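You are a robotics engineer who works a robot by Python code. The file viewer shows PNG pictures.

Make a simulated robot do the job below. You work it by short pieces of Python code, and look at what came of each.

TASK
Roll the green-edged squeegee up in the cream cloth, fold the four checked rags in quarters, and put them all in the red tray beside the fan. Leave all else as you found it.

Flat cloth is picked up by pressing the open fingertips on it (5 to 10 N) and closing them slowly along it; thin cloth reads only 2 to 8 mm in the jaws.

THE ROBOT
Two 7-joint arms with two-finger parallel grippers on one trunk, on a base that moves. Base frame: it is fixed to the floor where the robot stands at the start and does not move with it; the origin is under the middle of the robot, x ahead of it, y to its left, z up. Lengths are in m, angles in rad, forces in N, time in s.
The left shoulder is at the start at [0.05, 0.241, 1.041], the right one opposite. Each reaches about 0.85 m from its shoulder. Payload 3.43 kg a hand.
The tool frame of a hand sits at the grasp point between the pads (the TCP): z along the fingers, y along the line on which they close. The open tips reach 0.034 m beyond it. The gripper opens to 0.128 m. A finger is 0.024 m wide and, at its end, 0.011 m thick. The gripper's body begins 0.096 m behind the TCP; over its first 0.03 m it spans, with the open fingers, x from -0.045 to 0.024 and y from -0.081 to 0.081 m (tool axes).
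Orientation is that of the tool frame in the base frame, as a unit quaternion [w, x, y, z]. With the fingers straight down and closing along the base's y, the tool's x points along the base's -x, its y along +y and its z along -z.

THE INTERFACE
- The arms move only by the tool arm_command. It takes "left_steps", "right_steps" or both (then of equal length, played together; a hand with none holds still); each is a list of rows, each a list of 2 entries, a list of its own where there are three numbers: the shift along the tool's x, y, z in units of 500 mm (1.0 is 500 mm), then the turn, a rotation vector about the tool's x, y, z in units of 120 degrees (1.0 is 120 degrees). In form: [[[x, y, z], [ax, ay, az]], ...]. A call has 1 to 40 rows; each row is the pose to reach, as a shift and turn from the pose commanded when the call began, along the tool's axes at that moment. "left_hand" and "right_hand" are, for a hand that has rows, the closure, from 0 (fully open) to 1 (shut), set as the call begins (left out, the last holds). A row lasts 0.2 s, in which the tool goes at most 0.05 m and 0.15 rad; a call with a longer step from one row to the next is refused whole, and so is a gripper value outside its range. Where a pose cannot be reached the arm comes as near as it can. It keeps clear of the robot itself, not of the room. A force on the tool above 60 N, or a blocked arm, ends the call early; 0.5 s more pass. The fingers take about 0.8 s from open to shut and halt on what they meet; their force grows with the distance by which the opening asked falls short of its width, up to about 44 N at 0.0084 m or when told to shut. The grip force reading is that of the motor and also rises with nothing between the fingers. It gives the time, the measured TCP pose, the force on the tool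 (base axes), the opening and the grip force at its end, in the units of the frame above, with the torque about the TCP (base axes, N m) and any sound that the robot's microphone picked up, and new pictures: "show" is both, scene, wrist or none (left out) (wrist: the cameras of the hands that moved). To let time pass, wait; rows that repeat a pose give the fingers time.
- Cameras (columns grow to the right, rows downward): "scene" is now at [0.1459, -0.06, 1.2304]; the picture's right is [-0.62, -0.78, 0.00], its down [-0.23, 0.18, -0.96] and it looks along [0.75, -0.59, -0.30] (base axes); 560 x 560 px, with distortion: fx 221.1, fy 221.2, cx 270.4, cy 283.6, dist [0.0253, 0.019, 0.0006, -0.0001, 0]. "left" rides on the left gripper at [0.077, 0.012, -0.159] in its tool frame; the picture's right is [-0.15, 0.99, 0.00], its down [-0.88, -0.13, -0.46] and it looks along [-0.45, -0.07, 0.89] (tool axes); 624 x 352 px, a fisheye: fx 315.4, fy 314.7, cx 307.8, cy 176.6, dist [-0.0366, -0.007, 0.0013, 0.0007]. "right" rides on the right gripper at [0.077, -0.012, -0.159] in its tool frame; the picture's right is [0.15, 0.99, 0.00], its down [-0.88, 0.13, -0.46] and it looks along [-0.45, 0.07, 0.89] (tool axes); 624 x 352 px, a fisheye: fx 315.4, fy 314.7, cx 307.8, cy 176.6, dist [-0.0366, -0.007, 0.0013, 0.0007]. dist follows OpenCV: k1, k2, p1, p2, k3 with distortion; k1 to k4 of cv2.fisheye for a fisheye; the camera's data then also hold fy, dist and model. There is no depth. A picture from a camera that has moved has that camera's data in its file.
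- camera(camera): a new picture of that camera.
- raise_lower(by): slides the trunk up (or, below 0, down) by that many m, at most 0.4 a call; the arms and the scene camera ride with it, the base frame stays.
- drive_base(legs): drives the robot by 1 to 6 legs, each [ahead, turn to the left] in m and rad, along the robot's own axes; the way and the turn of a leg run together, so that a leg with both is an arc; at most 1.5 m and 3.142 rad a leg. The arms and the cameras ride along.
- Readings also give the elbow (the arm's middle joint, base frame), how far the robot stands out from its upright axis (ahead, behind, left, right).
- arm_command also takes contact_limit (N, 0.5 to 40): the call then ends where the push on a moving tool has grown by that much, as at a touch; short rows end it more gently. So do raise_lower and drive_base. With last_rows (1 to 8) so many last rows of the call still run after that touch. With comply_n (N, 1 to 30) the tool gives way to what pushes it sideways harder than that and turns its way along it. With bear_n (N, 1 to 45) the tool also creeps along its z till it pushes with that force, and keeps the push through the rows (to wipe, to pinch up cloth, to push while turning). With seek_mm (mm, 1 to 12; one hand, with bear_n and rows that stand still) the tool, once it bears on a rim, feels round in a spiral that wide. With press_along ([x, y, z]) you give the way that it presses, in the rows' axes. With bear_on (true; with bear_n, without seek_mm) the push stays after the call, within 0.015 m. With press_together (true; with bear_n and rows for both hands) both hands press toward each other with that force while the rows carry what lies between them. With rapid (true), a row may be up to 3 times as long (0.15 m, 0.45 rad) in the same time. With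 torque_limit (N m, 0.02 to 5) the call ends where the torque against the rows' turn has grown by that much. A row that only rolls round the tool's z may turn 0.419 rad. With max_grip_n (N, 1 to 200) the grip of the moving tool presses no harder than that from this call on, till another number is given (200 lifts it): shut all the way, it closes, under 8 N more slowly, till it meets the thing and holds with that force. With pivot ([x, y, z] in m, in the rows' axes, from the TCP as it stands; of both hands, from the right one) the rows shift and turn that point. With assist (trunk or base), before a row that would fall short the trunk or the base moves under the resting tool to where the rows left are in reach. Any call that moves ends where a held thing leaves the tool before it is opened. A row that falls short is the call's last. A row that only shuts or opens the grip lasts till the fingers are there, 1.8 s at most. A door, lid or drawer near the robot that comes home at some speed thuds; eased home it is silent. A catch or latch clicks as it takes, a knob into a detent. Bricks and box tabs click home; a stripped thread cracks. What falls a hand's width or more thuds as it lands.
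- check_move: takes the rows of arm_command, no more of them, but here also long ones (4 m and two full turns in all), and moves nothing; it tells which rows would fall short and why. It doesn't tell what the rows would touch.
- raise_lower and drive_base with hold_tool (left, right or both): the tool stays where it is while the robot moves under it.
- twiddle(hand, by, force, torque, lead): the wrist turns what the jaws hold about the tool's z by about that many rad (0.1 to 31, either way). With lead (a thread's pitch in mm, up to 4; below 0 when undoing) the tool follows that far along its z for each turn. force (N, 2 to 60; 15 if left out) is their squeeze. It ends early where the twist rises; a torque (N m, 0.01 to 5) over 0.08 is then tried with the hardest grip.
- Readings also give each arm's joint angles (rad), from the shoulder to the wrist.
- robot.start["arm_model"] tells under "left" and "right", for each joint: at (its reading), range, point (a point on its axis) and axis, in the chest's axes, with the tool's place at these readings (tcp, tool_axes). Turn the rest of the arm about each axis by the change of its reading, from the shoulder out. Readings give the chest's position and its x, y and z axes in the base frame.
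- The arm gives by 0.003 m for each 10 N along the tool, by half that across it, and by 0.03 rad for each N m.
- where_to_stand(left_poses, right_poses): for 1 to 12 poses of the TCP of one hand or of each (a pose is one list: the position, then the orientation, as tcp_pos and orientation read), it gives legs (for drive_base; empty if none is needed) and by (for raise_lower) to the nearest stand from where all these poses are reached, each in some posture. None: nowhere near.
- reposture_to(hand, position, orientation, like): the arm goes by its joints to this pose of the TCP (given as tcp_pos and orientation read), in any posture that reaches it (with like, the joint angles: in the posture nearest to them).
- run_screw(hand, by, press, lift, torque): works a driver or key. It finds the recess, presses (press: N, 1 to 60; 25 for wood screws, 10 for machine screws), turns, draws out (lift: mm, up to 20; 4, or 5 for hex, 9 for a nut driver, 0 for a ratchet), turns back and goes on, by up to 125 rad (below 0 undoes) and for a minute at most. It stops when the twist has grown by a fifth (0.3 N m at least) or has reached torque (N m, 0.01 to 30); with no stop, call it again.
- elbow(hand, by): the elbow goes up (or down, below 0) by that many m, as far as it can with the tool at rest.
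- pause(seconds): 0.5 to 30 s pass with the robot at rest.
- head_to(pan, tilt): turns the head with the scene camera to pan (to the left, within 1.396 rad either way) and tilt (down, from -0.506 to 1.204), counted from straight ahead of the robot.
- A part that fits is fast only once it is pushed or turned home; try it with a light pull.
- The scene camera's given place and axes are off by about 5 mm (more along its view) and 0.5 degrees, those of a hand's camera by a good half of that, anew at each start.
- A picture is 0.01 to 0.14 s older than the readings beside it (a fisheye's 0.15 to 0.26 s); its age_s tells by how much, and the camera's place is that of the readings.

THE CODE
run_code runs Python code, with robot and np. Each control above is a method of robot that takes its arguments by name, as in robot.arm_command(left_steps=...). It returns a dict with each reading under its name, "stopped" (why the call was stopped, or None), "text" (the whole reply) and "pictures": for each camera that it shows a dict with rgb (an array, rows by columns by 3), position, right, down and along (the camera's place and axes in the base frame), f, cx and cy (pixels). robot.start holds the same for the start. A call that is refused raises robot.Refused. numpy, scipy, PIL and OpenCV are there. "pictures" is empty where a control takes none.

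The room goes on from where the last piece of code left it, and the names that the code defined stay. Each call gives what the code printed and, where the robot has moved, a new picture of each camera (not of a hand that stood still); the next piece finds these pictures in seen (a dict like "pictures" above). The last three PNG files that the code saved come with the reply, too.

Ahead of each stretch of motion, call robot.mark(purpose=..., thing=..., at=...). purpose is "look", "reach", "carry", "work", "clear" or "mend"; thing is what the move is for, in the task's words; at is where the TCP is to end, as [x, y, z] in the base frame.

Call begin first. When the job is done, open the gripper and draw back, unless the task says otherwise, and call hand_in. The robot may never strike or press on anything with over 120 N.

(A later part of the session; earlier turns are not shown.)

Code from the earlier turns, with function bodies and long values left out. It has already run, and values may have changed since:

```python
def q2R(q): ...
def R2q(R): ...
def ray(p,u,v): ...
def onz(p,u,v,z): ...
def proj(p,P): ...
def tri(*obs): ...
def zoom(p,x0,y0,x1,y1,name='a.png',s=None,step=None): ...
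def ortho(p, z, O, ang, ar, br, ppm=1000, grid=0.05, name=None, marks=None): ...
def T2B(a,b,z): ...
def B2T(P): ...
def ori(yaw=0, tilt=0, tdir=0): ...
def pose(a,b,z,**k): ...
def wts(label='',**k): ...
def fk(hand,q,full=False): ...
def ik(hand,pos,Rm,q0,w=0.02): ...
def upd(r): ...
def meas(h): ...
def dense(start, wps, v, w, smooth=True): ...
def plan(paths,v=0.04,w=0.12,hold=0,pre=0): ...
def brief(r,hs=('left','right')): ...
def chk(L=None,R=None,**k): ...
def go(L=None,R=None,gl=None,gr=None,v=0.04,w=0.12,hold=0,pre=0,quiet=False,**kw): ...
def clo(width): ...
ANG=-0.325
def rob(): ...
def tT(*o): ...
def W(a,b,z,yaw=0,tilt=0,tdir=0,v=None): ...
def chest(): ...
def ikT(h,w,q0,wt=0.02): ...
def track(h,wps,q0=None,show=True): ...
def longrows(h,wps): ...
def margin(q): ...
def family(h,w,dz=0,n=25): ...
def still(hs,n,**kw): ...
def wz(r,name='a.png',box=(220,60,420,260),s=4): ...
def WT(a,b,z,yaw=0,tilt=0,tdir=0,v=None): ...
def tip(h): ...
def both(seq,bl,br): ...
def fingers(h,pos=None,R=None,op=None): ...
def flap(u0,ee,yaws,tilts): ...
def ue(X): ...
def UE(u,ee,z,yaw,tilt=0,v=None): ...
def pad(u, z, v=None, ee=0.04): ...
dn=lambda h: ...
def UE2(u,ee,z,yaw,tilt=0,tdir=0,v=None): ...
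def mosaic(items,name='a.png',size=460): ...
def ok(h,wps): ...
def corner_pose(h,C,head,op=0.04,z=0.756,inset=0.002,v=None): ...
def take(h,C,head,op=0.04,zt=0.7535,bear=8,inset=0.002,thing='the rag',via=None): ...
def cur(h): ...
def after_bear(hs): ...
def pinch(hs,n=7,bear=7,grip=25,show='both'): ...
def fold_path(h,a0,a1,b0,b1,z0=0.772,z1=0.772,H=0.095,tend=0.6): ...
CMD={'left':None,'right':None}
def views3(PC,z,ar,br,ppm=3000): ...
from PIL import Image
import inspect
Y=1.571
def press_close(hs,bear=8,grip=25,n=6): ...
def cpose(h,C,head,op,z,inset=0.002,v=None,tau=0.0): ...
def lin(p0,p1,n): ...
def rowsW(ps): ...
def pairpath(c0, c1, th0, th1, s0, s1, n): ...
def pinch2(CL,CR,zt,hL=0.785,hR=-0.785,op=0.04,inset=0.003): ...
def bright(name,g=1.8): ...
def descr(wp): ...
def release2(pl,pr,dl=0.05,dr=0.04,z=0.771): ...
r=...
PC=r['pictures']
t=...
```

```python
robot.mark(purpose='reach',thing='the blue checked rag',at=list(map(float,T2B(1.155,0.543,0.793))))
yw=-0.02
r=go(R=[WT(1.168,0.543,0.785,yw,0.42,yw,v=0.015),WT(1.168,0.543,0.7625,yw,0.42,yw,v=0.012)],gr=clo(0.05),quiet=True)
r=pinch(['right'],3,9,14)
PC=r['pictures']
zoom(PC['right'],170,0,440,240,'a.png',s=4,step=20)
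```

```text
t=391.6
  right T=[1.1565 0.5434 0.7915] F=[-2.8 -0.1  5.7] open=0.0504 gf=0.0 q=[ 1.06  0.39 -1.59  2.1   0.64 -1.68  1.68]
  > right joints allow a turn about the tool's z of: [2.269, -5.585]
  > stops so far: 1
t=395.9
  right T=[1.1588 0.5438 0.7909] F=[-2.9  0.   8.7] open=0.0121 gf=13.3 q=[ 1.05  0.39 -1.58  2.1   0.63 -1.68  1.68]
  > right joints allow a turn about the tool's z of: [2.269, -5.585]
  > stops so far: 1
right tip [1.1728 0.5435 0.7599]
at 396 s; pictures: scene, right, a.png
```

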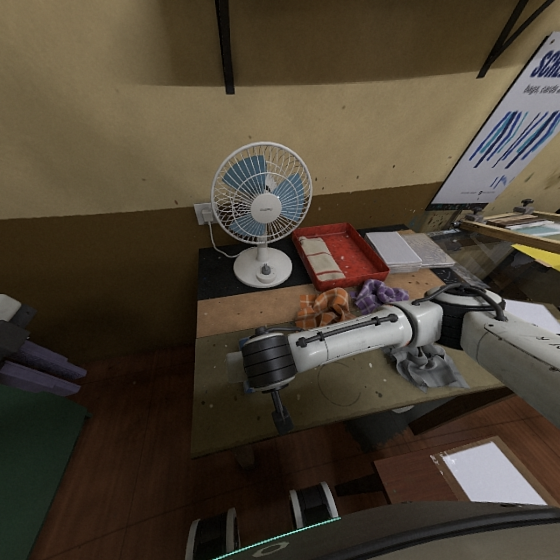

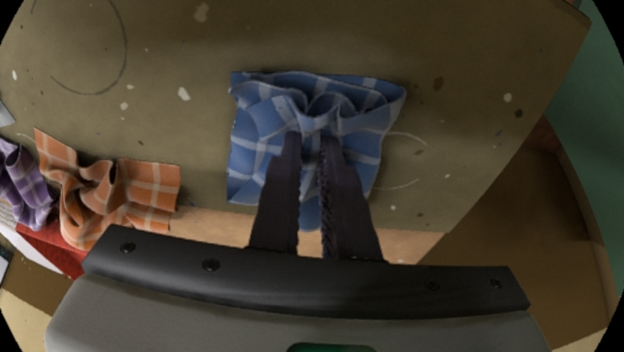

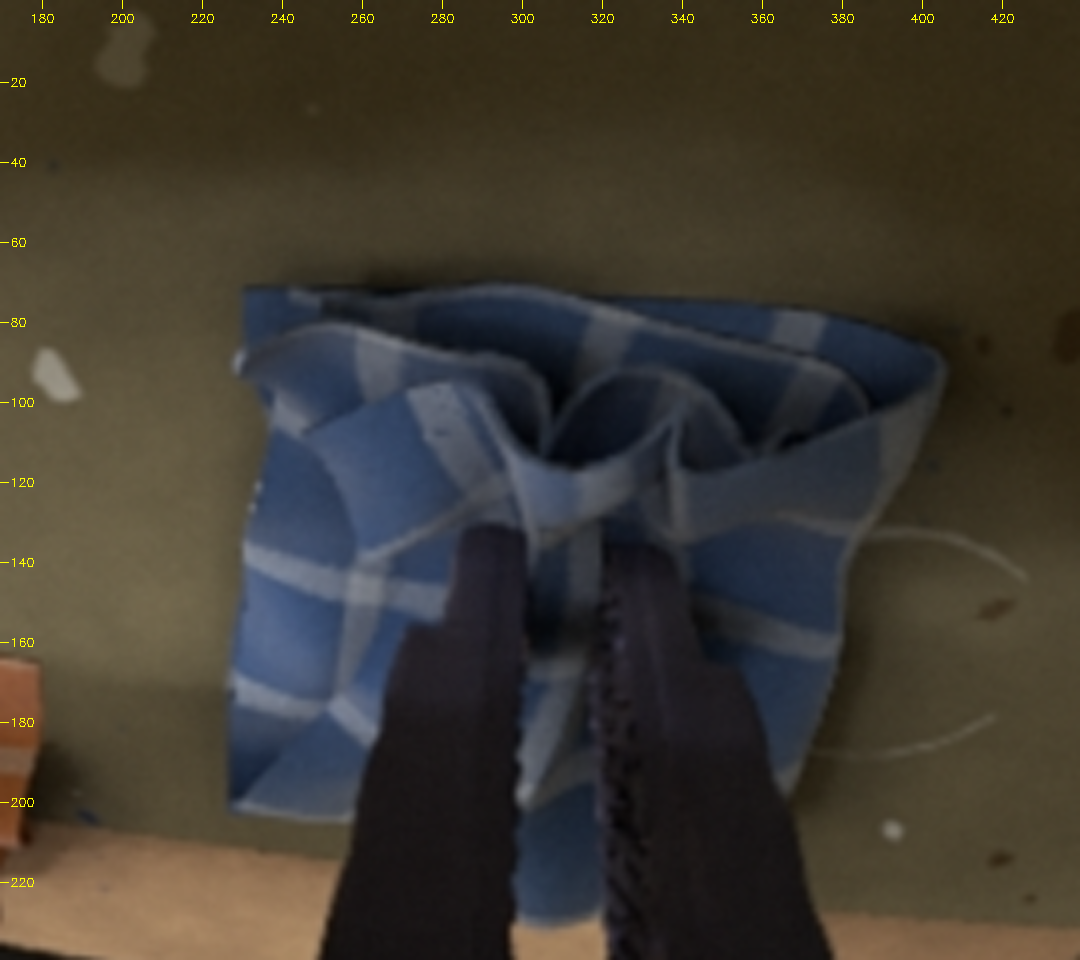

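```python
robot.mark(purpose='mend',thing='the blue checked rag',at=list(map(float,T2B(1.159,0.543,0.791))))
r=still(['right'],3,bear_n=6,right_hand=clo(0.056),max_grip_n=200,show='both'); after_bear(['right'])
PC=r['pictures']; print(tip('right'))
zoom(PC['right'],170,0,440,240,'a.png',s=4,step=20)
```

```text
t=397.5
  right T=[1.1582 0.5446 0.7912] F=[-2.3  0.   6.4] open=0.0550 gf=0.1 q=[ 1.05  0.39 -1.58  2.1   0.63 -1.68  1.68]
  > right joints allow a turn about the tool's z of: [2.269, -5.585]
  > stops so far: 1
[1.1722 0.5444 0.7602]
at 398 s; pictures: scene, right, a.png
```

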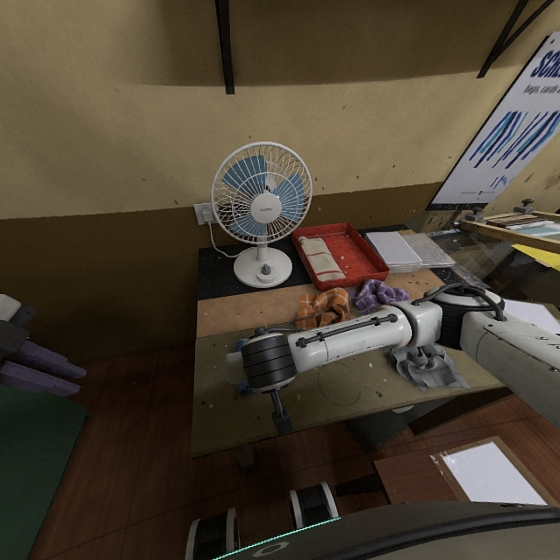

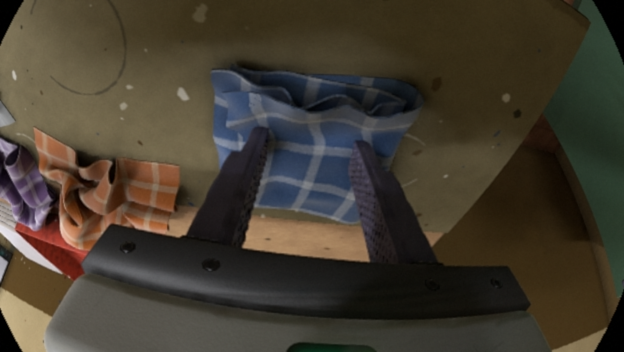

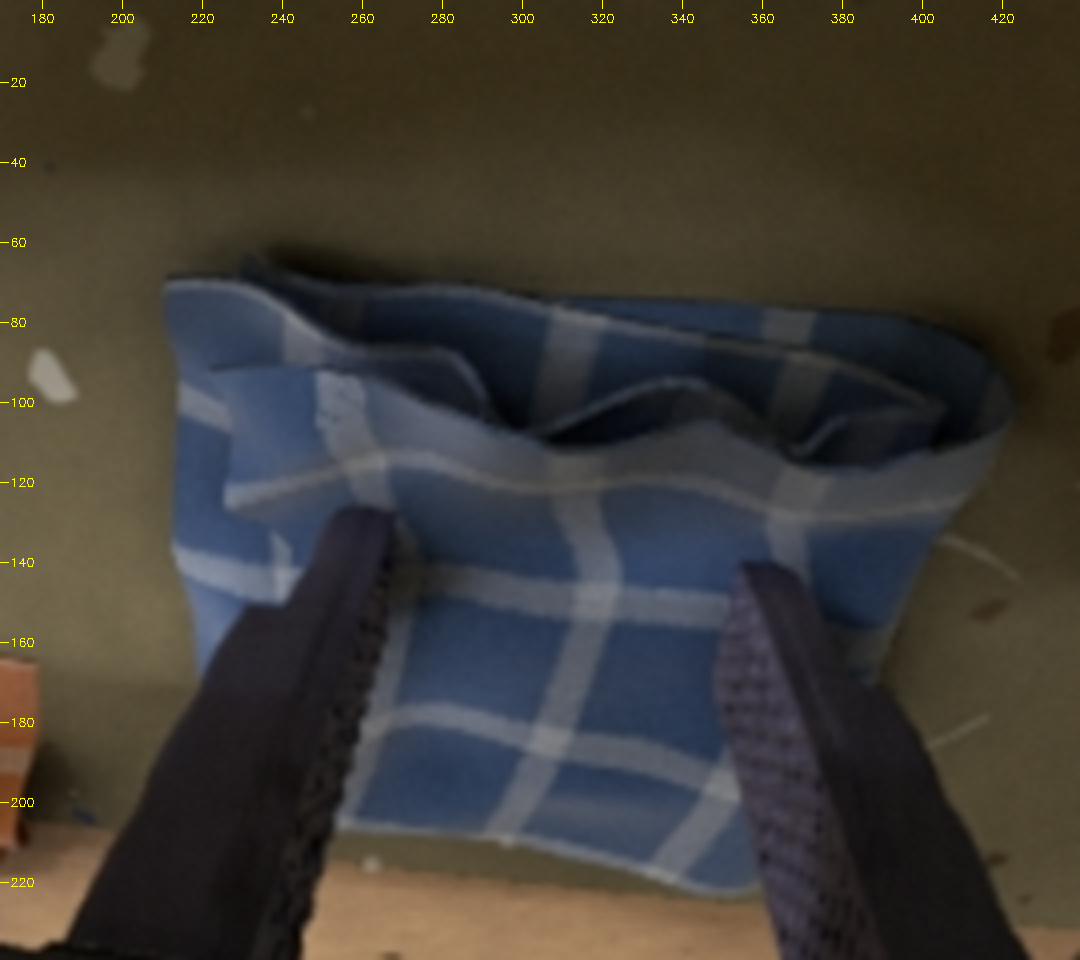

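```python
z=0.7565
def okk(h,wps):
    t=robot.check_move(**{h+'_steps':longrows(h,wps)})['text']
    return 'ok' if 'every row' in t else t[:160]
for b in (0.335,0.38):
    drag=[WT(1.11,0.51,z,0,0.1),WT(1.095,0.39,z,0,0),WT(1.05,b,z,0,0)]
    print(b,'drag',okk('right',drag))
    for tl in (1.0,1.15,1.3,1.45):
        wps=drag+[WT(1.06,b,0.80,0.4,0.0),WT(1.10,b-0.02,0.83,1.2,0.5),WT(1.05,b-0.02,0.80,Y,0.9),WT(0.97,b,0.775,Y,tl),WT(1.026,b,0.757,Y,tl)]
        print(b,tl,okk('right',wps))
print({k:v for k,v in r.items() if 'chest' in k})
```

```text
0.335 drag ok
0.335 1.0 right hand would fall short: row 5, 6, 7, 8 (row 5: joint 4 at its end (1 is at the shoulder); short by 0.031 m and 0.75 rad; another posture of the arm reaches
0.335 1.15 right hand would fall short: row 5, 6, 7, 8 (row 5: joint 4 at its end (1 is at the shoulder); short by 0.031 m and 0.75 rad; another posture of the arm reaches
0.335 1.3 right hand would fall short: row 5, 6, 7, 8 (row 5: joint 4 at its end (1 is at the shoulder); short by 0.031 m and 0.75 rad; another posture of the arm reaches
0.335 1.45 right hand would fall short: row 5, 6, 7, 8 (row 5: joint 4 at its end (1 is at the shoulder); short by 0.031 m and 0.75 rad; another posture of the arm reaches
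0.38 drag ok
0.38 1.0 right hand would fall short: row 5, 6, 7, 8 (row 5: joint 4 at its end (1 is at the shoulder); short by 0.031 m and 0.733 rad; no clear posture reaches the last
0.38 1.15 right hand would fall short: row 5, 6, 7, 8 (row 5: joint 4 at its end (1 is at the shoulder); short by 0.031 m and 0.733 rad; no clear posture reaches the last
0.38 1.3 right hand would fall short: row 5, 6, 7, 8 (row 5: joint 4 at its end (1 is at the shoulder); short by 0.031 m and 0.733 rad; the last pose is in reach with th
0.38 1.45 right hand would fall short: row 5, 6, 7, 8 (row 5: joint 4 at its end (1 is at the shoulder); short by 0.031 m and 0.733 rad; no clear posture reaches the last
{'chest position': [0.9229, 0.3082, 1.1444], 'chest axes': [[0.9476, -0.3195, 0.0006], [0.3195, 0.9476, -0.0002], [-0.0005, 0.0004, 1.0]]}
at 398 s; pictures: scene
```

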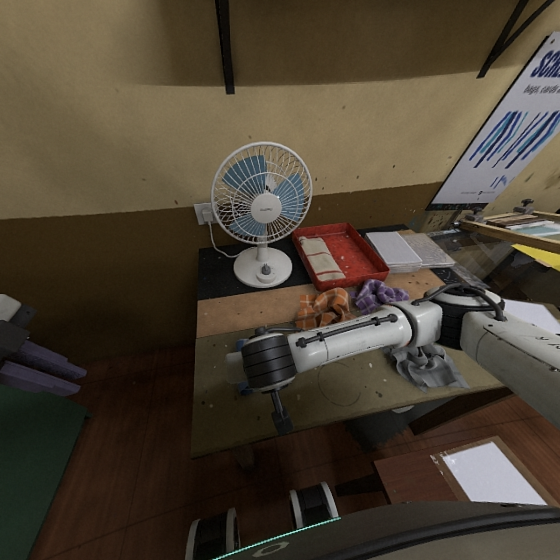

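```python
am=robot.start['arm_model']['right']
for k,v in am.items(): print(k,v)
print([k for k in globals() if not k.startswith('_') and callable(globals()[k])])
print({k:v for k,v in r.items() if k not in('pictures','text')})
```

```text
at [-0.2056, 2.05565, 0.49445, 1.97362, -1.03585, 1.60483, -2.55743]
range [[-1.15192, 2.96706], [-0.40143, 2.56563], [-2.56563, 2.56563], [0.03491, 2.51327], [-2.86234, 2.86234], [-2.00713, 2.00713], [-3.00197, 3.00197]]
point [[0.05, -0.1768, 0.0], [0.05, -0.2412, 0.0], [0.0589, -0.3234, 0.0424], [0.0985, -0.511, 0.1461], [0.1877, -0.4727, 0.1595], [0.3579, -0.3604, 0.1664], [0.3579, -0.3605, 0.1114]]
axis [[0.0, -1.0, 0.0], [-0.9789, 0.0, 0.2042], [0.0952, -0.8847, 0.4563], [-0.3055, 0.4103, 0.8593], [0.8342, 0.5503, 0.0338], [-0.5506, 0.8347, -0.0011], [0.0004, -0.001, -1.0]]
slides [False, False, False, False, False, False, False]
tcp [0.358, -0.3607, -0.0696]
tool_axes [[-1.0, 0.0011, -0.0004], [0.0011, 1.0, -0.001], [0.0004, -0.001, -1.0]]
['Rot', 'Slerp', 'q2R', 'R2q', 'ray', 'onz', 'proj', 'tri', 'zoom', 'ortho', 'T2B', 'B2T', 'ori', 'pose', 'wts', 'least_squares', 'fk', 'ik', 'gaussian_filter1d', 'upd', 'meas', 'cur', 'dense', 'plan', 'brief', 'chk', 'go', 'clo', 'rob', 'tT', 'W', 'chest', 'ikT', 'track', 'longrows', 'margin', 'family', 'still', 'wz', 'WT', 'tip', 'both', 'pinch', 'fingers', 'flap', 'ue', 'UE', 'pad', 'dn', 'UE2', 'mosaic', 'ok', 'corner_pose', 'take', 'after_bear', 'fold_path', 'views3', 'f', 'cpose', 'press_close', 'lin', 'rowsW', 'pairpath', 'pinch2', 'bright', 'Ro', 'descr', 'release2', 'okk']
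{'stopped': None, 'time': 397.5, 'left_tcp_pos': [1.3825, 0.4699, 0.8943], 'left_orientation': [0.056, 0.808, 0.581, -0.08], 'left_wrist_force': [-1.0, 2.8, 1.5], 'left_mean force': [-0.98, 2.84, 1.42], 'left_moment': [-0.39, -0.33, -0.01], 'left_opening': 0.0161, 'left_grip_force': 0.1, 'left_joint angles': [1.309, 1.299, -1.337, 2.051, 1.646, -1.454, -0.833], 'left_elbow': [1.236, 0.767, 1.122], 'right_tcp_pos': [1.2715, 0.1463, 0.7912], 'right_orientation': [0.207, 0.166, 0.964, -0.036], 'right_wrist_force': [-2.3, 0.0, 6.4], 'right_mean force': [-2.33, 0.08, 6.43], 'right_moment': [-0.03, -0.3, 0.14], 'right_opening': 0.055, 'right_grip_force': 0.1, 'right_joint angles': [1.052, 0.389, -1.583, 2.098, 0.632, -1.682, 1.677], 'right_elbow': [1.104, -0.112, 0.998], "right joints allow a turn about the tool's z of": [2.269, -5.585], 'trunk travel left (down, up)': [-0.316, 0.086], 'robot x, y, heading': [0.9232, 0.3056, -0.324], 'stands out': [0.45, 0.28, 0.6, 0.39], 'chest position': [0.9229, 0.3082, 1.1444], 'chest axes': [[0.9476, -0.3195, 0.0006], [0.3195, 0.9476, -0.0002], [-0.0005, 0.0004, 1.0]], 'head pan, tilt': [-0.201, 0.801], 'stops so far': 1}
at 398 s; pictures: none, as the robot has not moved
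```

```python
def WH(a,b,z,tl,hd,v=None): return WT(a,b,z,np.pi/2+hd,tl,hd,v=v)
SH=np.array([0.826,0.346,1.144])
def wd(wp):
    w=B2T(wp[0]+wp[1].apply([0,0,-0.236])); return round(float(np.linalg.norm(w-SH)),3)
def okk(h,wps):
    try: t=robot.check_move(**{h+'_steps':longrows(h,wps)})['text']
    except Exception as e: return 'REF '+str(e)[:100]
    return 'ok' if 'every row' in t else t[28:260]
b=0.33
drag=[WT(1.11,0.51,z,0,0.1),WT(1.095,0.39,z,0,0),WT(1.05,b,z,0,0)]
for hd in (0.0,0.25,0.45):
  for tl in (1.05,1.2,1.35):
    wps=drag+[WT(1.09,b,0.80,0.5,0.1),WH(1.15,b-0.01,0.81,0.6,hd+0.2),WH(1.10,b-0.02,0.81,1.1,hd+0.25),WH(1.0,b-0.03,0.80,tl,hd+0.15),WH(0.975,b-0.05*np.tan(hd),0.772,tl,hd),WH(1.026,b,0.757,tl,hd)]
    print(hd,tl,[wd(w) for w in wps[2:]],okk('right',wps))
```

```text
0.0 1.05 [0.253, 0.249, 0.214, 0.236, 0.232, 0.253, 0.255]  row 5, 6, 7, 8, 9 (row 5: joint 4 at its end (1 is at the shoulder); short by 0.031 m and 0.942 rad; another posture of the arm reaches the last pose; with assist the robot looks for a place from which the rows are in reach)
0.0 1.2 [0.253, 0.249, 0.214, 0.236, 0.271, 0.293, 0.294]  row 5, 6, 7, 8, 9 (row 5: joint 4 at its end (1 is at the shoulder); short by 0.031 m and 0.942 rad; another posture of the arm reaches the last pose; with assist the robot looks for a place from which the rows are in reach)
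0.0 1.35 [0.253, 0.249, 0.214, 0.236, 0.31, 0.334, 0.334]  row 5, 6, 7, 8, 9 (row 5: joint 4 at its end (1 is at the shoulder); short by 0.031 m and 0.942 rad; another posture of the arm reaches the last pose; with assist the robot looks for a place from which the rows are in reach)
0.25 1.05 [0.253, 0.249, 0.236, 0.268, 0.254, 0.265, 0.265]  row 5 (row 5: joint 4 at its end (1 is at the shoulder); short by 0.033 m and 1.117 rad; another posture of the arm reaches the last pose; with assist the robot looks for a place from which the rows are in reach)
0.25 1.2 [0.253, 0.249, 0.236, 0.268, 0.291, 0.304, 0.303]  row 5 (row 5: joint 4 at its end (1 is at the shoulder); short by 0.033 m and 1.117 rad; another posture of the arm reaches the last pose; with assist the robot looks for a place from which the rows are in reach)
0.25 1.35 [0.253, 0.249, 0.236, 0.268, 0.329, 0.344, 0.342]  row 5 (row 5: joint 4 at its end (1 is at the shoulder); short by 0.033 m and 1.117 rad; another posture of the arm reaches the last pose; with assist the robot looks for a place from which the rows are in reach)
0.45 1.05 [0.253, 0.249, 0.26, 0.299, 0.276, 0.284, 0.279]  row 5 (row 5: joint 4 at its end (1 is at the shoulder); short by 0.037 m and 1.292 rad; another posture of the arm reaches the last pose; with assist the robot looks for a place from which the rows are in reach)
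0.45 1.2 [0.253, 0.249, 0.26, 0.299, 0.312, 0.322, 0.316]  row 5 (row 5: joint 4 at its end (1 is at the shoulder); short by 0.037 m and 1.292 rad; another posture of the arm reaches the last pose; with assist the robot looks for a place from which the rows are in reach)
0.45 1.35 [0.253, 0.249, 0.26, 0.299, 0.348, 0.36, 0.355]  row 5 (row 5: joint 4 at its end (1 is at the shoulder); short by 0.037 m and 1.292 rad; another posture of the arm reaches the last pose; with assist the robot looks for a place from which the rows are in reach)
at 398 s; pictures: scene
```

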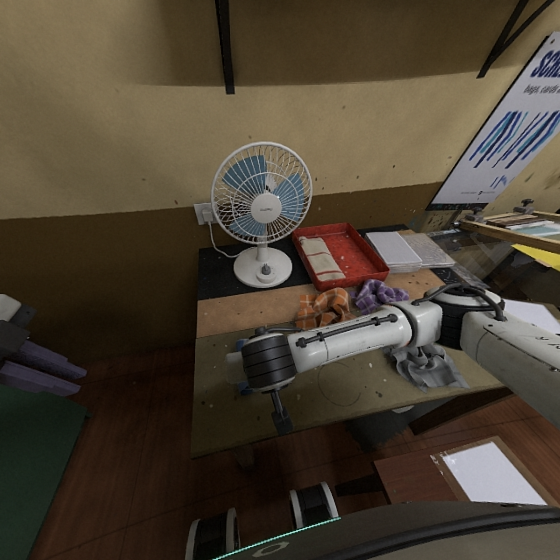

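```python
for hd in (0.0,0.1,0.2,0.3):
  for tl in (1.15,1.3):
    tr_=[WT(1.11,b,0.80,0.45,0.05),WT(1.19,b-0.005,0.83,1.2,0.4,0.4),WH(1.18,b-0.02,0.825,0.9,hd+0.3),WH(1.08,b-0.03,0.81,1.2,hd+0.3),WH(0.99,b-0.03,0.79,tl,hd+0.12),WH(0.975,b-0.05*np.tan(hd),0.770,tl,hd),WH(1.026,b,0.757,tl,hd)]
    ca=[WH(1.03,b-0.01,0.80,tl+0.05,hd+0.1),WH(1.12,0.27,0.86,1.3,hd+0.25),WH(1.30,0.2,0.89,1.15,hd+0.1),WH(1.56,0.16,0.87,1.05,hd),WH(1.56,0.16,0.81,0.88,hd),WH(1.54,0.16,0.777,0.75,hd)]
    print(hd,tl,[wd(w) for w in tr_+ca],okk('right',drag+tr_),'|',okk('right',drag[1:]+tr_+ca))
```

```text
0.0 1.15 [0.281, 0.282, 0.236, 0.265, 0.268, 0.282, 0.281, 0.256, 0.258, 0.32, 0.551, 0.581, 0.587] ok | ok
0.0 1.3 [0.281, 0.282, 0.236, 0.265, 0.307, 0.322, 0.321, 0.295, 0.258, 0.32, 0.551, 0.581, 0.587] ok | ok
0.1 1.15 [0.281, 0.282, 0.249, 0.277, 0.274, 0.284, 0.283, 0.261, 0.273, 0.336, 0.561, 0.589, 0.594] ok | ok
0.1 1.3 [0.281, 0.282, 0.249, 0.277, 0.313, 0.325, 0.323, 0.3, 0.273, 0.336, 0.561, 0.589, 0.594] ok | ok
0.2 1.15 [0.281, 0.282, 0.265, 0.291, 0.282, 0.289, 0.287, 0.268, 0.29, 0.354, 0.573, 0.599, 0.602] ok | ok
0.2 1.3 [0.281, 0.282, 0.265, 0.291, 0.32, 0.329, 0.327, 0.307, 0.29, 0.354, 0.573, 0.599, 0.602] ok | ok
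0.3 1.15 [0.281, 0.282, 0.281, 0.305, 0.291, 0.296, 0.293, 0.277, 0.308, 0.374, 0.587, 0.611, 0.613] ok | ok
0.3 1.3 [0.281, 0.282, 0.281, 0.305, 0.329, 0.336, 0.332, 0.315, 0.308, 0.374, 0.587, 0.611, 0.613] ok |  row 15 (row 15: the arm is stretched; short by 0.008 m and 0.035 rad; the last pose is in reach with the trunk moved by -0.05 m; with assist the robot looks for a place from which the rows are in reach)
at 398 s; pictures: scene
```

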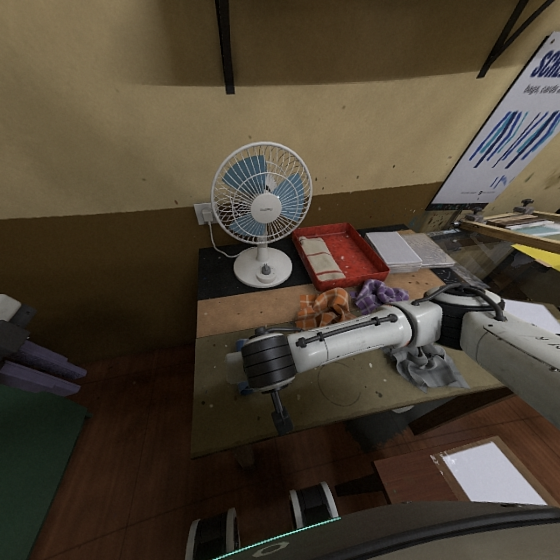

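```python
robot.mark(purpose='carry',thing='the blue checked rag',at=list(map(float,T2B(1.05,0.335,0.79))))
r=go(R=[WT(1.115,0.515,0.7565,-0.02,0.08,0,v=0.02),WT(1.105,0.46,0.756,-0.02,0,0,v=0.022)],bear_n=5,hold=1,show='both'); after_bear(['right'])
PC=r['pictures']; print(tip('right'))
zoom(PC['right'],170,0,440,260,'a.png',s=4,step=20)
ortho(PC['right'],0.76,(0,0),ANG,(0.98,1.22),(0.34,0.58),3500,0.02,'o2.png')
```

```text
t=399.4
  right T=[1.106  0.4599 0.7902] F=[2.  3.3 4.4] open=0.0554 gf=0.1 q=[ 1.01  0.68 -1.4   2.15  1.11 -1.64  1.44]
  > right joints allow a turn about the tool's z of: [1.745, -4.538]
  > stops so far: 1
[1.106  0.4601 0.7562]
at 399 s; pictures: scene, right, a.png, o2.png
```

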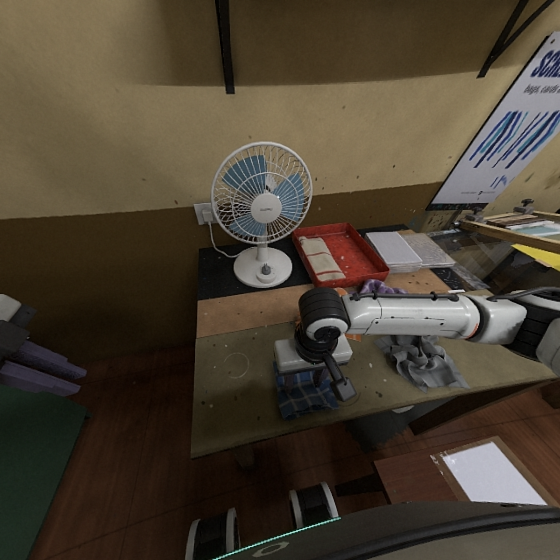

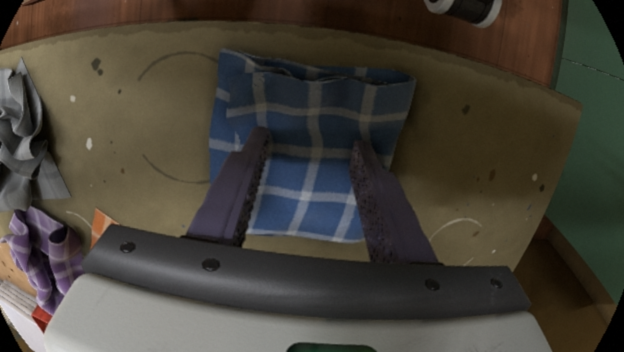

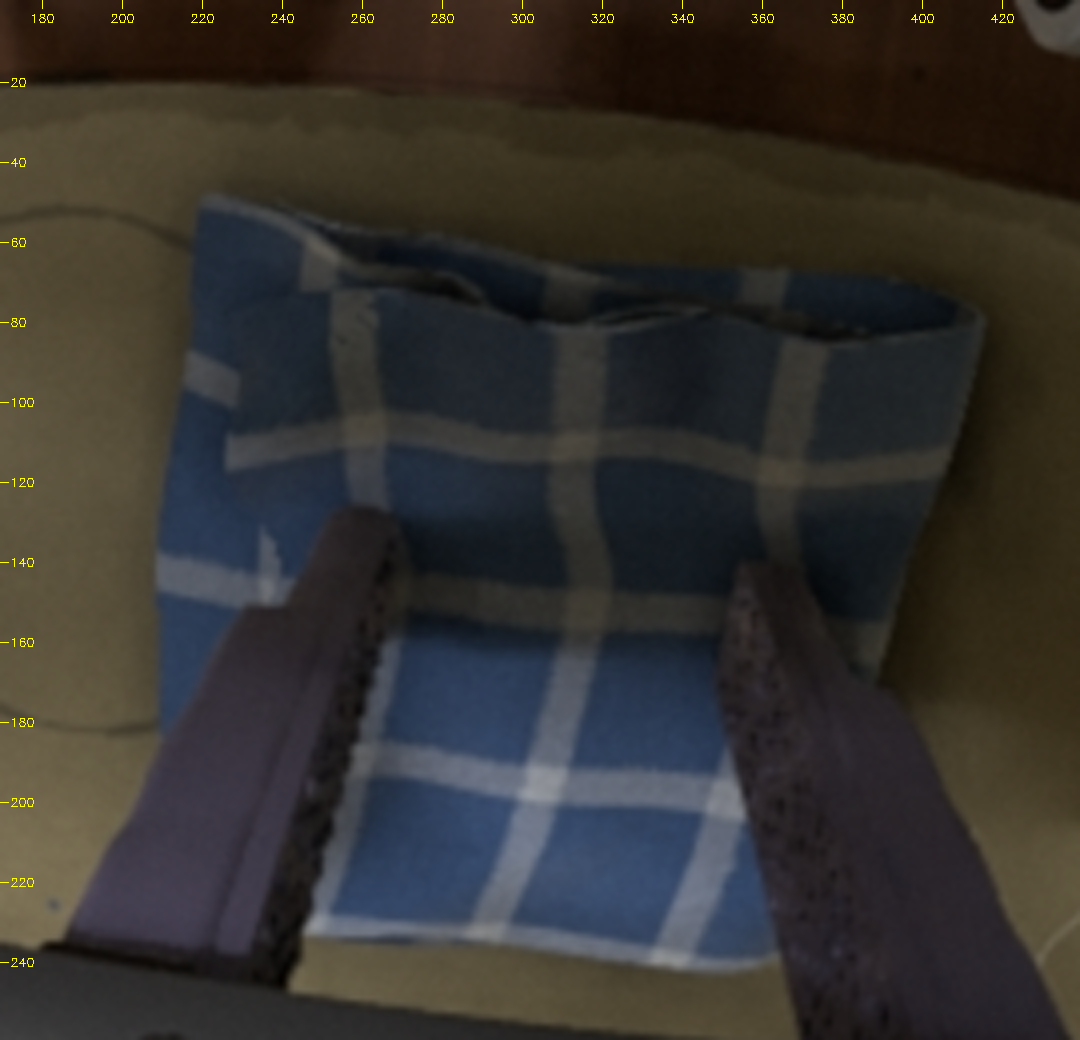

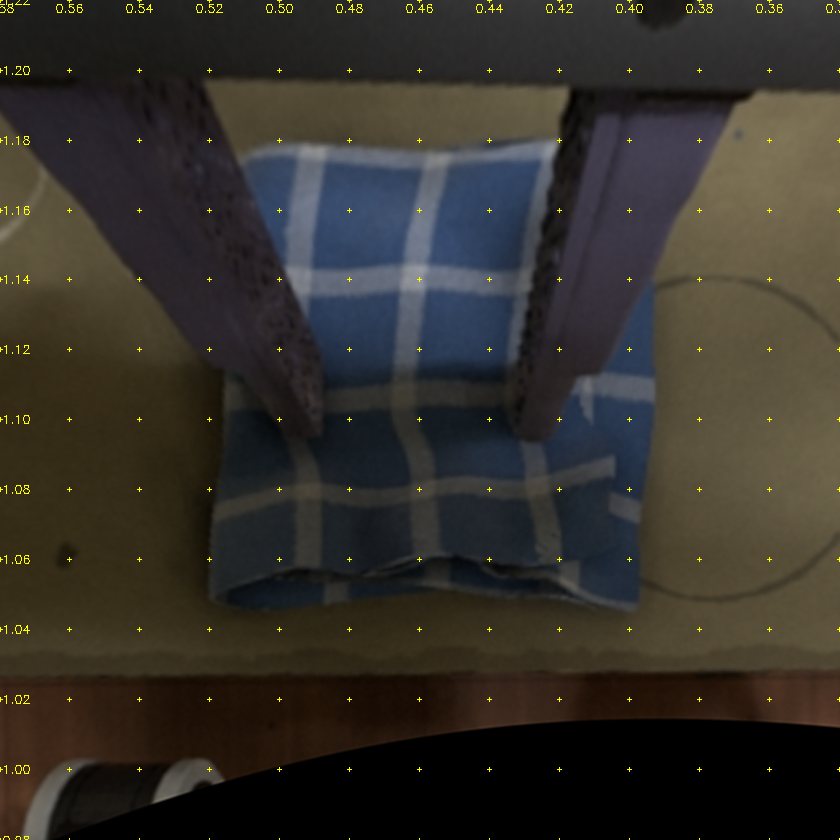

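```python
r=go(R=[WT(1.09,0.37,0.756,0.0,0,0,v=0.024),WT(1.046,0.342,0.756,0.02,0,0,v=0.018)],bear_n=5,hold=1,show='both'); after_bear(['right'])
PC=r['pictures']; print(tip('right'))
ortho(PC['right'],0.7525,(0,0),ANG,(0.94,1.18),(0.22,0.46),3500,0.02,'o2.png')
Image.fromarray(PC['right']['rgb']).resize((1248,704),Image.BICUBIC).save('a.png')
```

```text
t=401.4
  right T=[1.0465 0.3414 0.7901] F=[2.8 1.9 6.4] open=0.0554 gf=0.1 q=[ 0.89  1.19 -1.37  2.43  1.08 -1.48  1.22]
  > right joints allow a turn about the tool's z of: [1.745, -4.189]
  > stops so far: 1
[1.0465 0.3414 0.7561]
at 402 s; pictures: scene, right, o2.png, a.png
```

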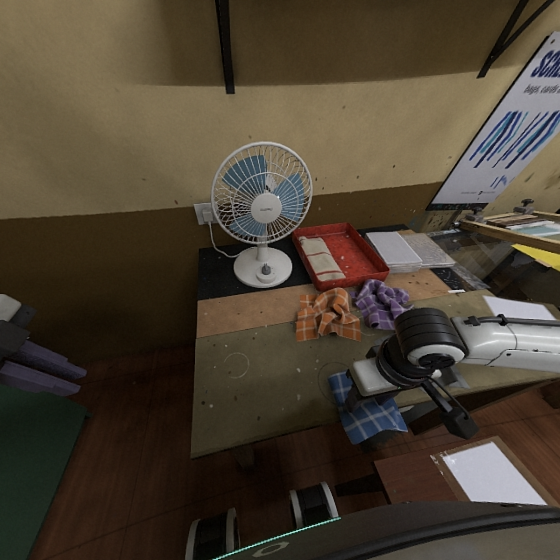

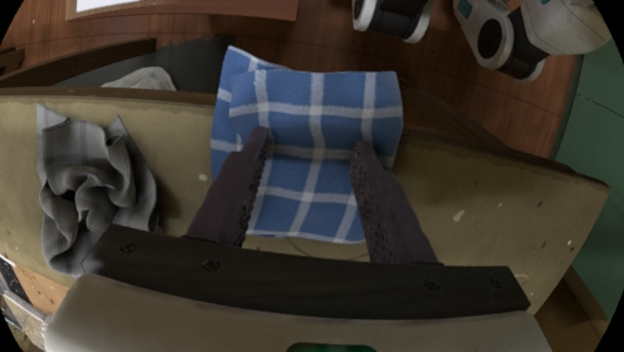

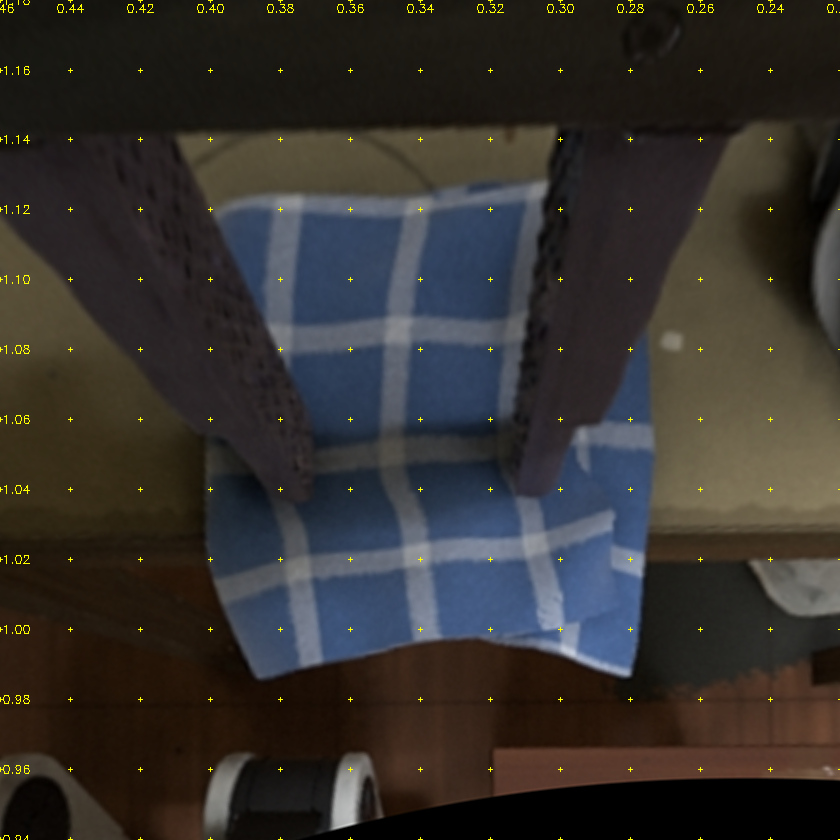

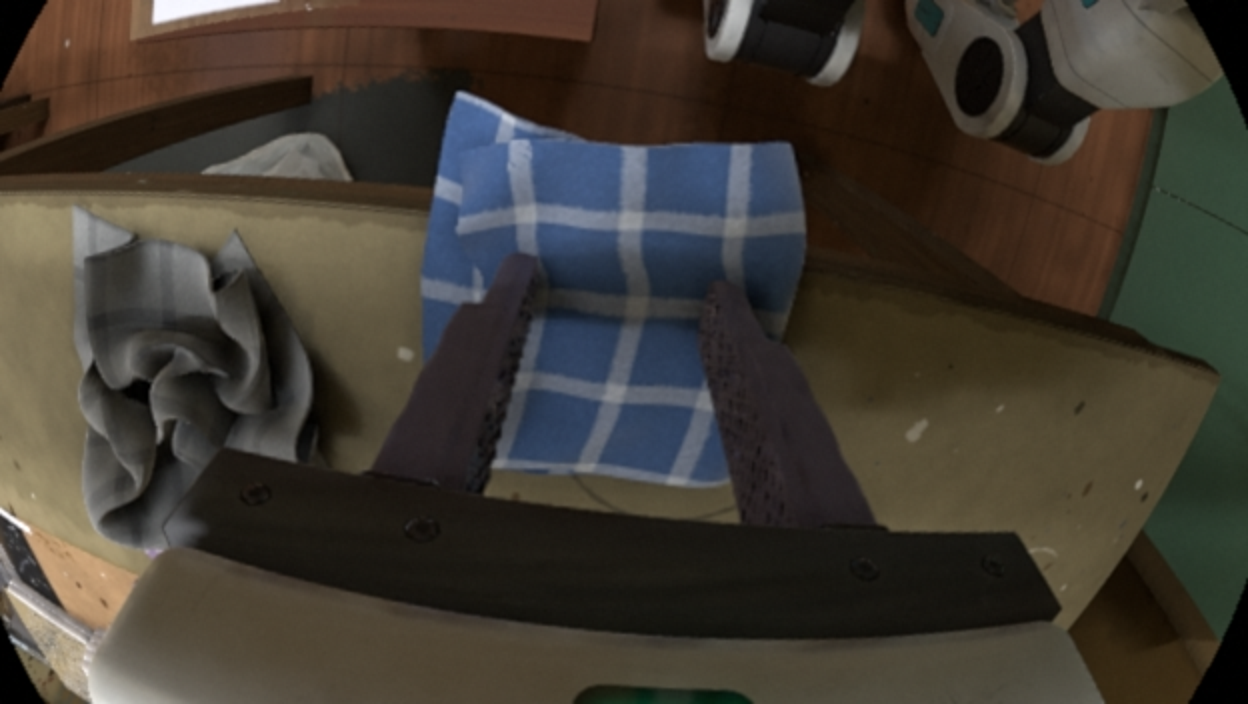

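```python
print('stool',tT((PC['right'],296,20),(PC['scene'],374,461)))
b=0.338; hd=0.0; tl=1.3
tr_=[WT(1.05,0.341,0.78,0.03,0,v=0.025),WT(1.11,b,0.805,0.45,0.05),WT(1.19,b-0.005,0.835,1.2,0.4,0.4),WH(1.18,b-0.02,0.83,0.9,0.35),WH(1.08,b-0.03,0.815,1.2,0.3),WH(0.975,b-0.025,0.80,tl,0.12),WH(0.965,b,0.762,tl,hd,v=0.025)]
print(chk(R=tr_,w=0.14)['text'])
```

```text
stool (array([0.9578, 0.3124, 0.5994]), [0.0045, 0.0045])
25 rows: every row is in reach
every row is in reach
at 402 s; pictures: scene
```

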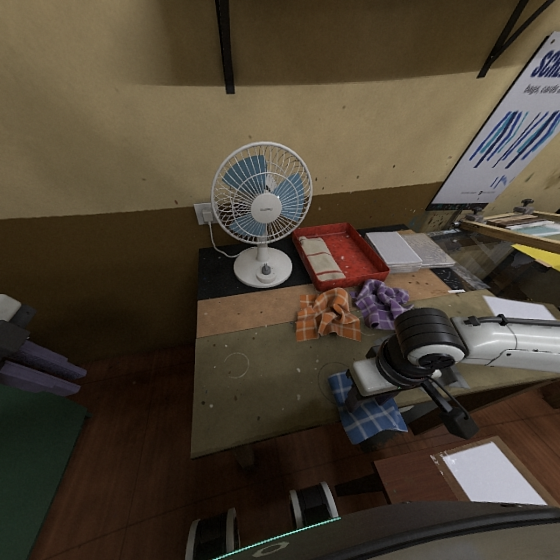

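```python
tr_=[WT(1.05,0.341,0.78,0.03,0,v=0.025),WT(1.11,b,0.805,0.45,0.05),WT(1.19,b-0.005,0.84,1.2,0.4,0.4),WH(1.18,b-0.02,0.84,0.9,0.35),WH(1.08,b-0.03,0.83,1.2,0.3),WH(0.975,b-0.025,0.815,tl,0.15),WH(0.962,b,0.762,tl,hd,v=0.025)]
print(chk(R=tr_,w=0.14)['text'])
robot.mark(purpose='reach',thing='the blue checked rag',at=list(map(float,T2B(0.99,b,0.766))))
r=go(R=tr_,w=0.14,hold=1,show='both')
PC=r['pictures']; print(tip('right'))
Image.fromarray(PC['right']['rgb']).resize((1248,704),Image.BICUBIC).save('a.png')
zoom(PC['scene'],300,340,460,500,'b.png',s=6,step=20)
```

```text
26 rows: right hand would fall short: row 16, 18, 19, 20, 21, 22, 23, 24, 25, 26 (row 16: joint 4 at its end (1 is at the shoulder); short by 0.005 m and 0.14 rad; another posture of the arm reaches the last pose; with assist the robot looks for a place from which the rows are in reach)
right hand would fall short: row 16, 18, 19, 20, 21, 22, 23, 24, 25, 26 (row 16: joint 4 at its end (1 is at the shoulder); short by 0.005 m and 0.14 rad; another posture of the arm reaches the last pose; with assist the robot looks for a place from which the rows are in reach)
t=405.5
  right T=[1.1631 0.3146 0.8636] F=[-1.8 -0.7  0.5] open=0.0557 gf=0.0 q=[ 0.87  1.55 -1.37  2.51  0.52 -0.82 -0.31]
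  > right hand out of reach, approached as far as the arm can: row 16 (row 16: joint 4 at its end (1 is at the shoulder); short by 0.005 m and 0.14 rad)
  > right joints allow a turn about the tool's z of: [3.316, -2.618]
  > stops so far: 1
[1.1846 0.3211 0.838 ]
at 405 s; pictures: scene, right, a.png, b.png
```

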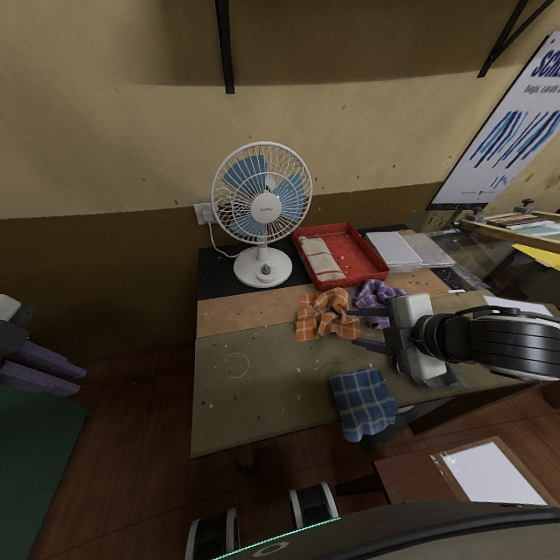

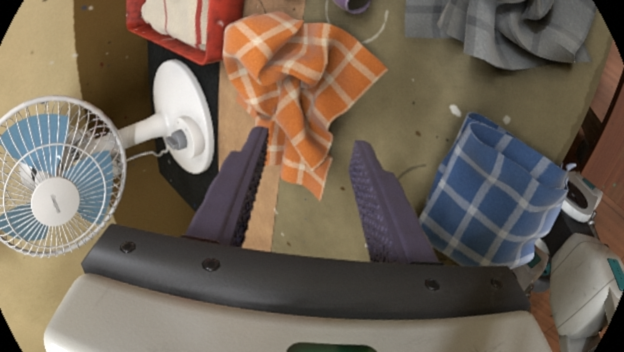

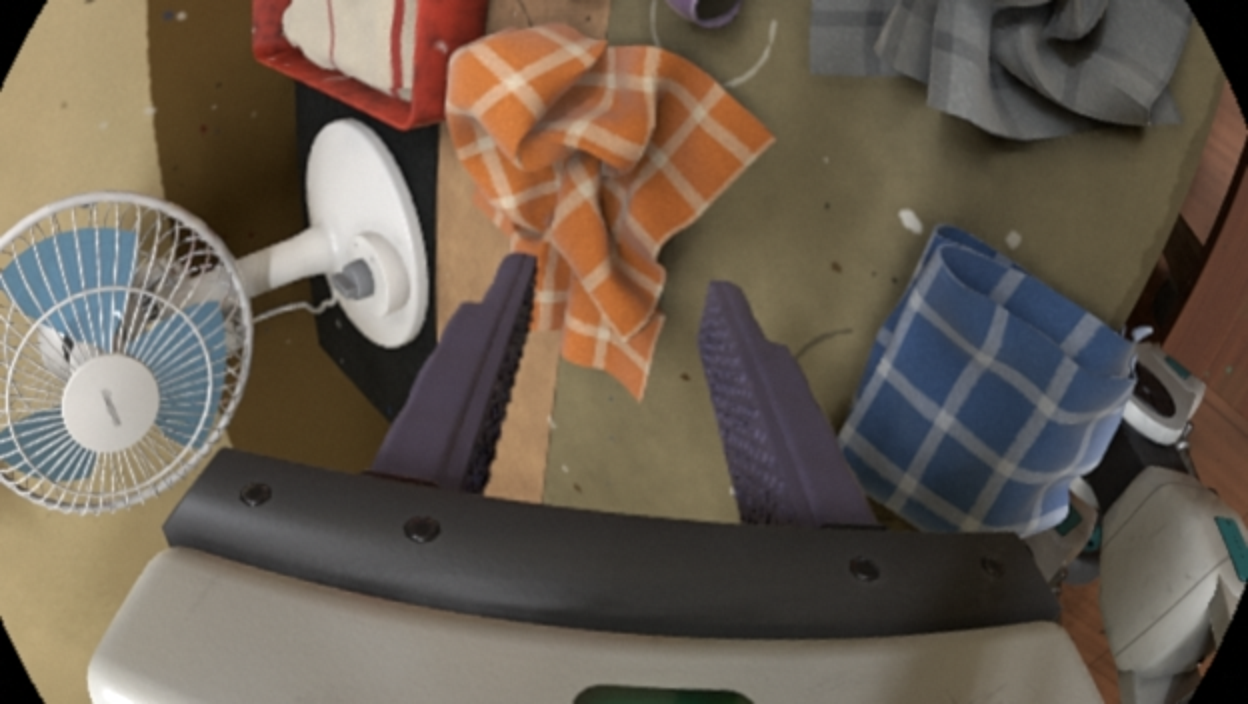

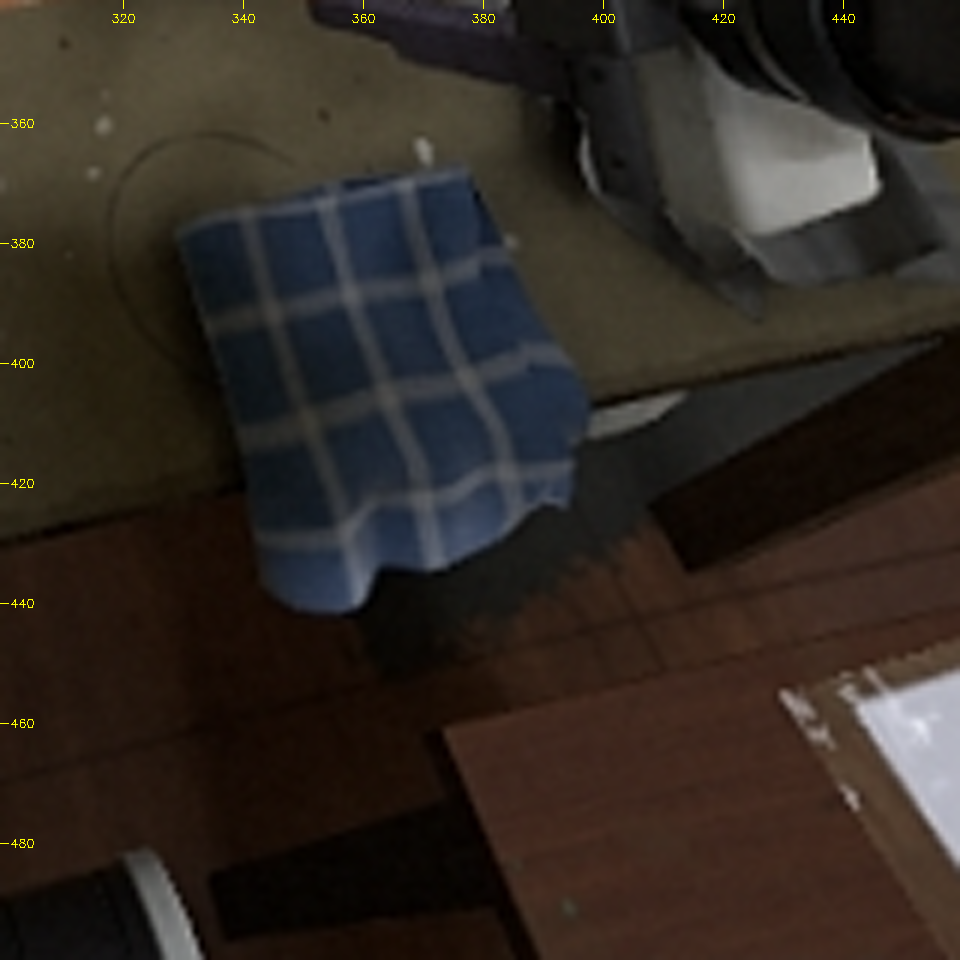

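```python
print(descr(CMD['right'])); print(descr(meas('right'))); print(r['stopped']); print(r['text'][:900])
ortho(PC['scene'],0.757,(0,0),ANG,(0.94,1.18),(0.22,0.46),3500,0.02,'o2.png')
c=go.__code__; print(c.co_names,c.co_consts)
c=upd.__code__; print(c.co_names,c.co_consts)
```

```text
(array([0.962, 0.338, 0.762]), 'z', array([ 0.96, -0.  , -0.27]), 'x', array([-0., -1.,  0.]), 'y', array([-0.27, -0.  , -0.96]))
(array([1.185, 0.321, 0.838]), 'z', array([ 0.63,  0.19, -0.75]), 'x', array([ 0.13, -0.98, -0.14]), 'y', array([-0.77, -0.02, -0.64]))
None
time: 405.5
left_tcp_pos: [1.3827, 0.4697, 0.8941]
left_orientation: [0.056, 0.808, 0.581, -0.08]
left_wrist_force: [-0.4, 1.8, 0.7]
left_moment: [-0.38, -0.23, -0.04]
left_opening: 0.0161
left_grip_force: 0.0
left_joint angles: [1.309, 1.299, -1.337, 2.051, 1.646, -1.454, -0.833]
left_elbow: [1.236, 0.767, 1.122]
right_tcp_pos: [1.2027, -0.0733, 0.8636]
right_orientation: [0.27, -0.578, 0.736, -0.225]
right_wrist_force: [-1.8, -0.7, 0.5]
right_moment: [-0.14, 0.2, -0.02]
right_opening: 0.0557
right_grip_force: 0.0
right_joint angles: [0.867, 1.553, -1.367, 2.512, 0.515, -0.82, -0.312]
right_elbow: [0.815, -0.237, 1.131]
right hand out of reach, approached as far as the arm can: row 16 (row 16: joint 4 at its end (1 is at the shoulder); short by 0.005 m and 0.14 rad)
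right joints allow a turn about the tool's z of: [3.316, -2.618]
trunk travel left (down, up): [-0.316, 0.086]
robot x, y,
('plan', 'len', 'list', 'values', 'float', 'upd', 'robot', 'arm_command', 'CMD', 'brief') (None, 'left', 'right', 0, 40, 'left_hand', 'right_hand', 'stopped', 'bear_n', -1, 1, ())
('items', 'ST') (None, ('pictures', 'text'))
at 405 s; pictures: o2.png
```

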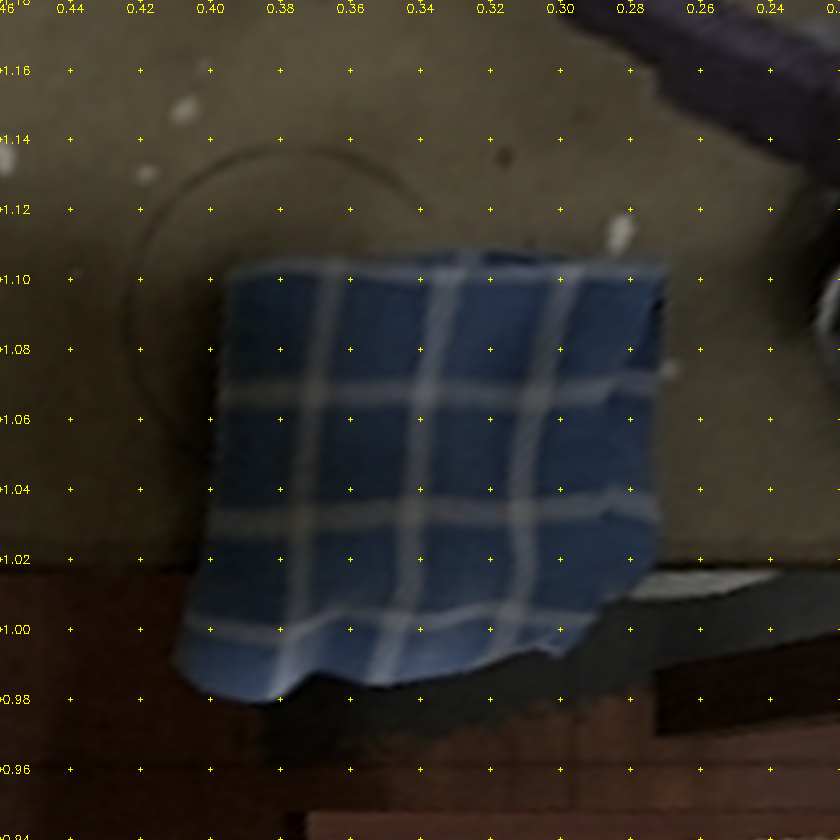

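```python
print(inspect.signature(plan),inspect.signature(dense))
print(robot.check_move(right_steps=[[[0,0,0],[0,0,0]]])['text'])
CMD['right']=WT(1.0465,0.3414,0.7533,0.02)[:2]
out=plan(R=tr_,w=0.14)
print(type(out),len(out),[type(o) for o in out])
for o in out:
    if isinstance(o,dict):
        for k,v in o.items(): print(k,len(v))
```

```text
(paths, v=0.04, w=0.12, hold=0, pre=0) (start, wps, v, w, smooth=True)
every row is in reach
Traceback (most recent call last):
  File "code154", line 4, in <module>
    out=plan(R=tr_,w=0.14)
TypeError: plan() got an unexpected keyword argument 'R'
at 405 s; pictures: scene
```

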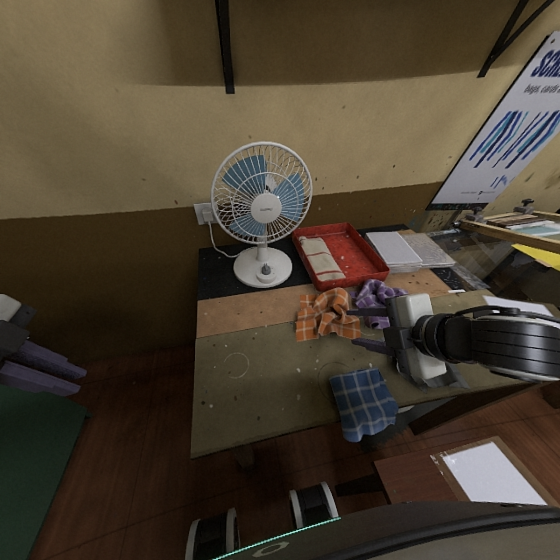

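```python
c=cur.__code__; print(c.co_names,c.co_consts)
CMD['right']=meas('right')
import io,contextlib
def ck(L=None,R=None,**k):
    with contextlib.redirect_stdout(io.StringIO()):
        t=chk(L=L,R=R,**{a:b for a,b in k.items() if a in('v','w')})['text']
    return t
def sgo(L=None,R=None,**k):
    t=ck(L,R,**k)
    if 'every row is in reach' not in t: raise RuntimeError(t)
    return go(L=L,R=R,**k)
for db in (0.0,0.02,0.04):
    tr_=[WH(1.185,0.305-db/2,0.825,0.95,0.45),WH(1.09,0.30-db,0.822,1.25,0.35),WH(0.975,0.31-db,0.81,1.33,0.2),WH(0.955,b,0.755,tl,hd,v=0.025)]
    print(db,[wd(w) for w in tr_],ck(R=tr_,w=0.14)[:200])
```

```text
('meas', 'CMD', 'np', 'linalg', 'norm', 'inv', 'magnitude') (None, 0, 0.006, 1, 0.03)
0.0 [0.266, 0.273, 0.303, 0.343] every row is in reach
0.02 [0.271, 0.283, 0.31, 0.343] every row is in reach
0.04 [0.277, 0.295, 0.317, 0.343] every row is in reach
at 405 s; pictures: scene
```

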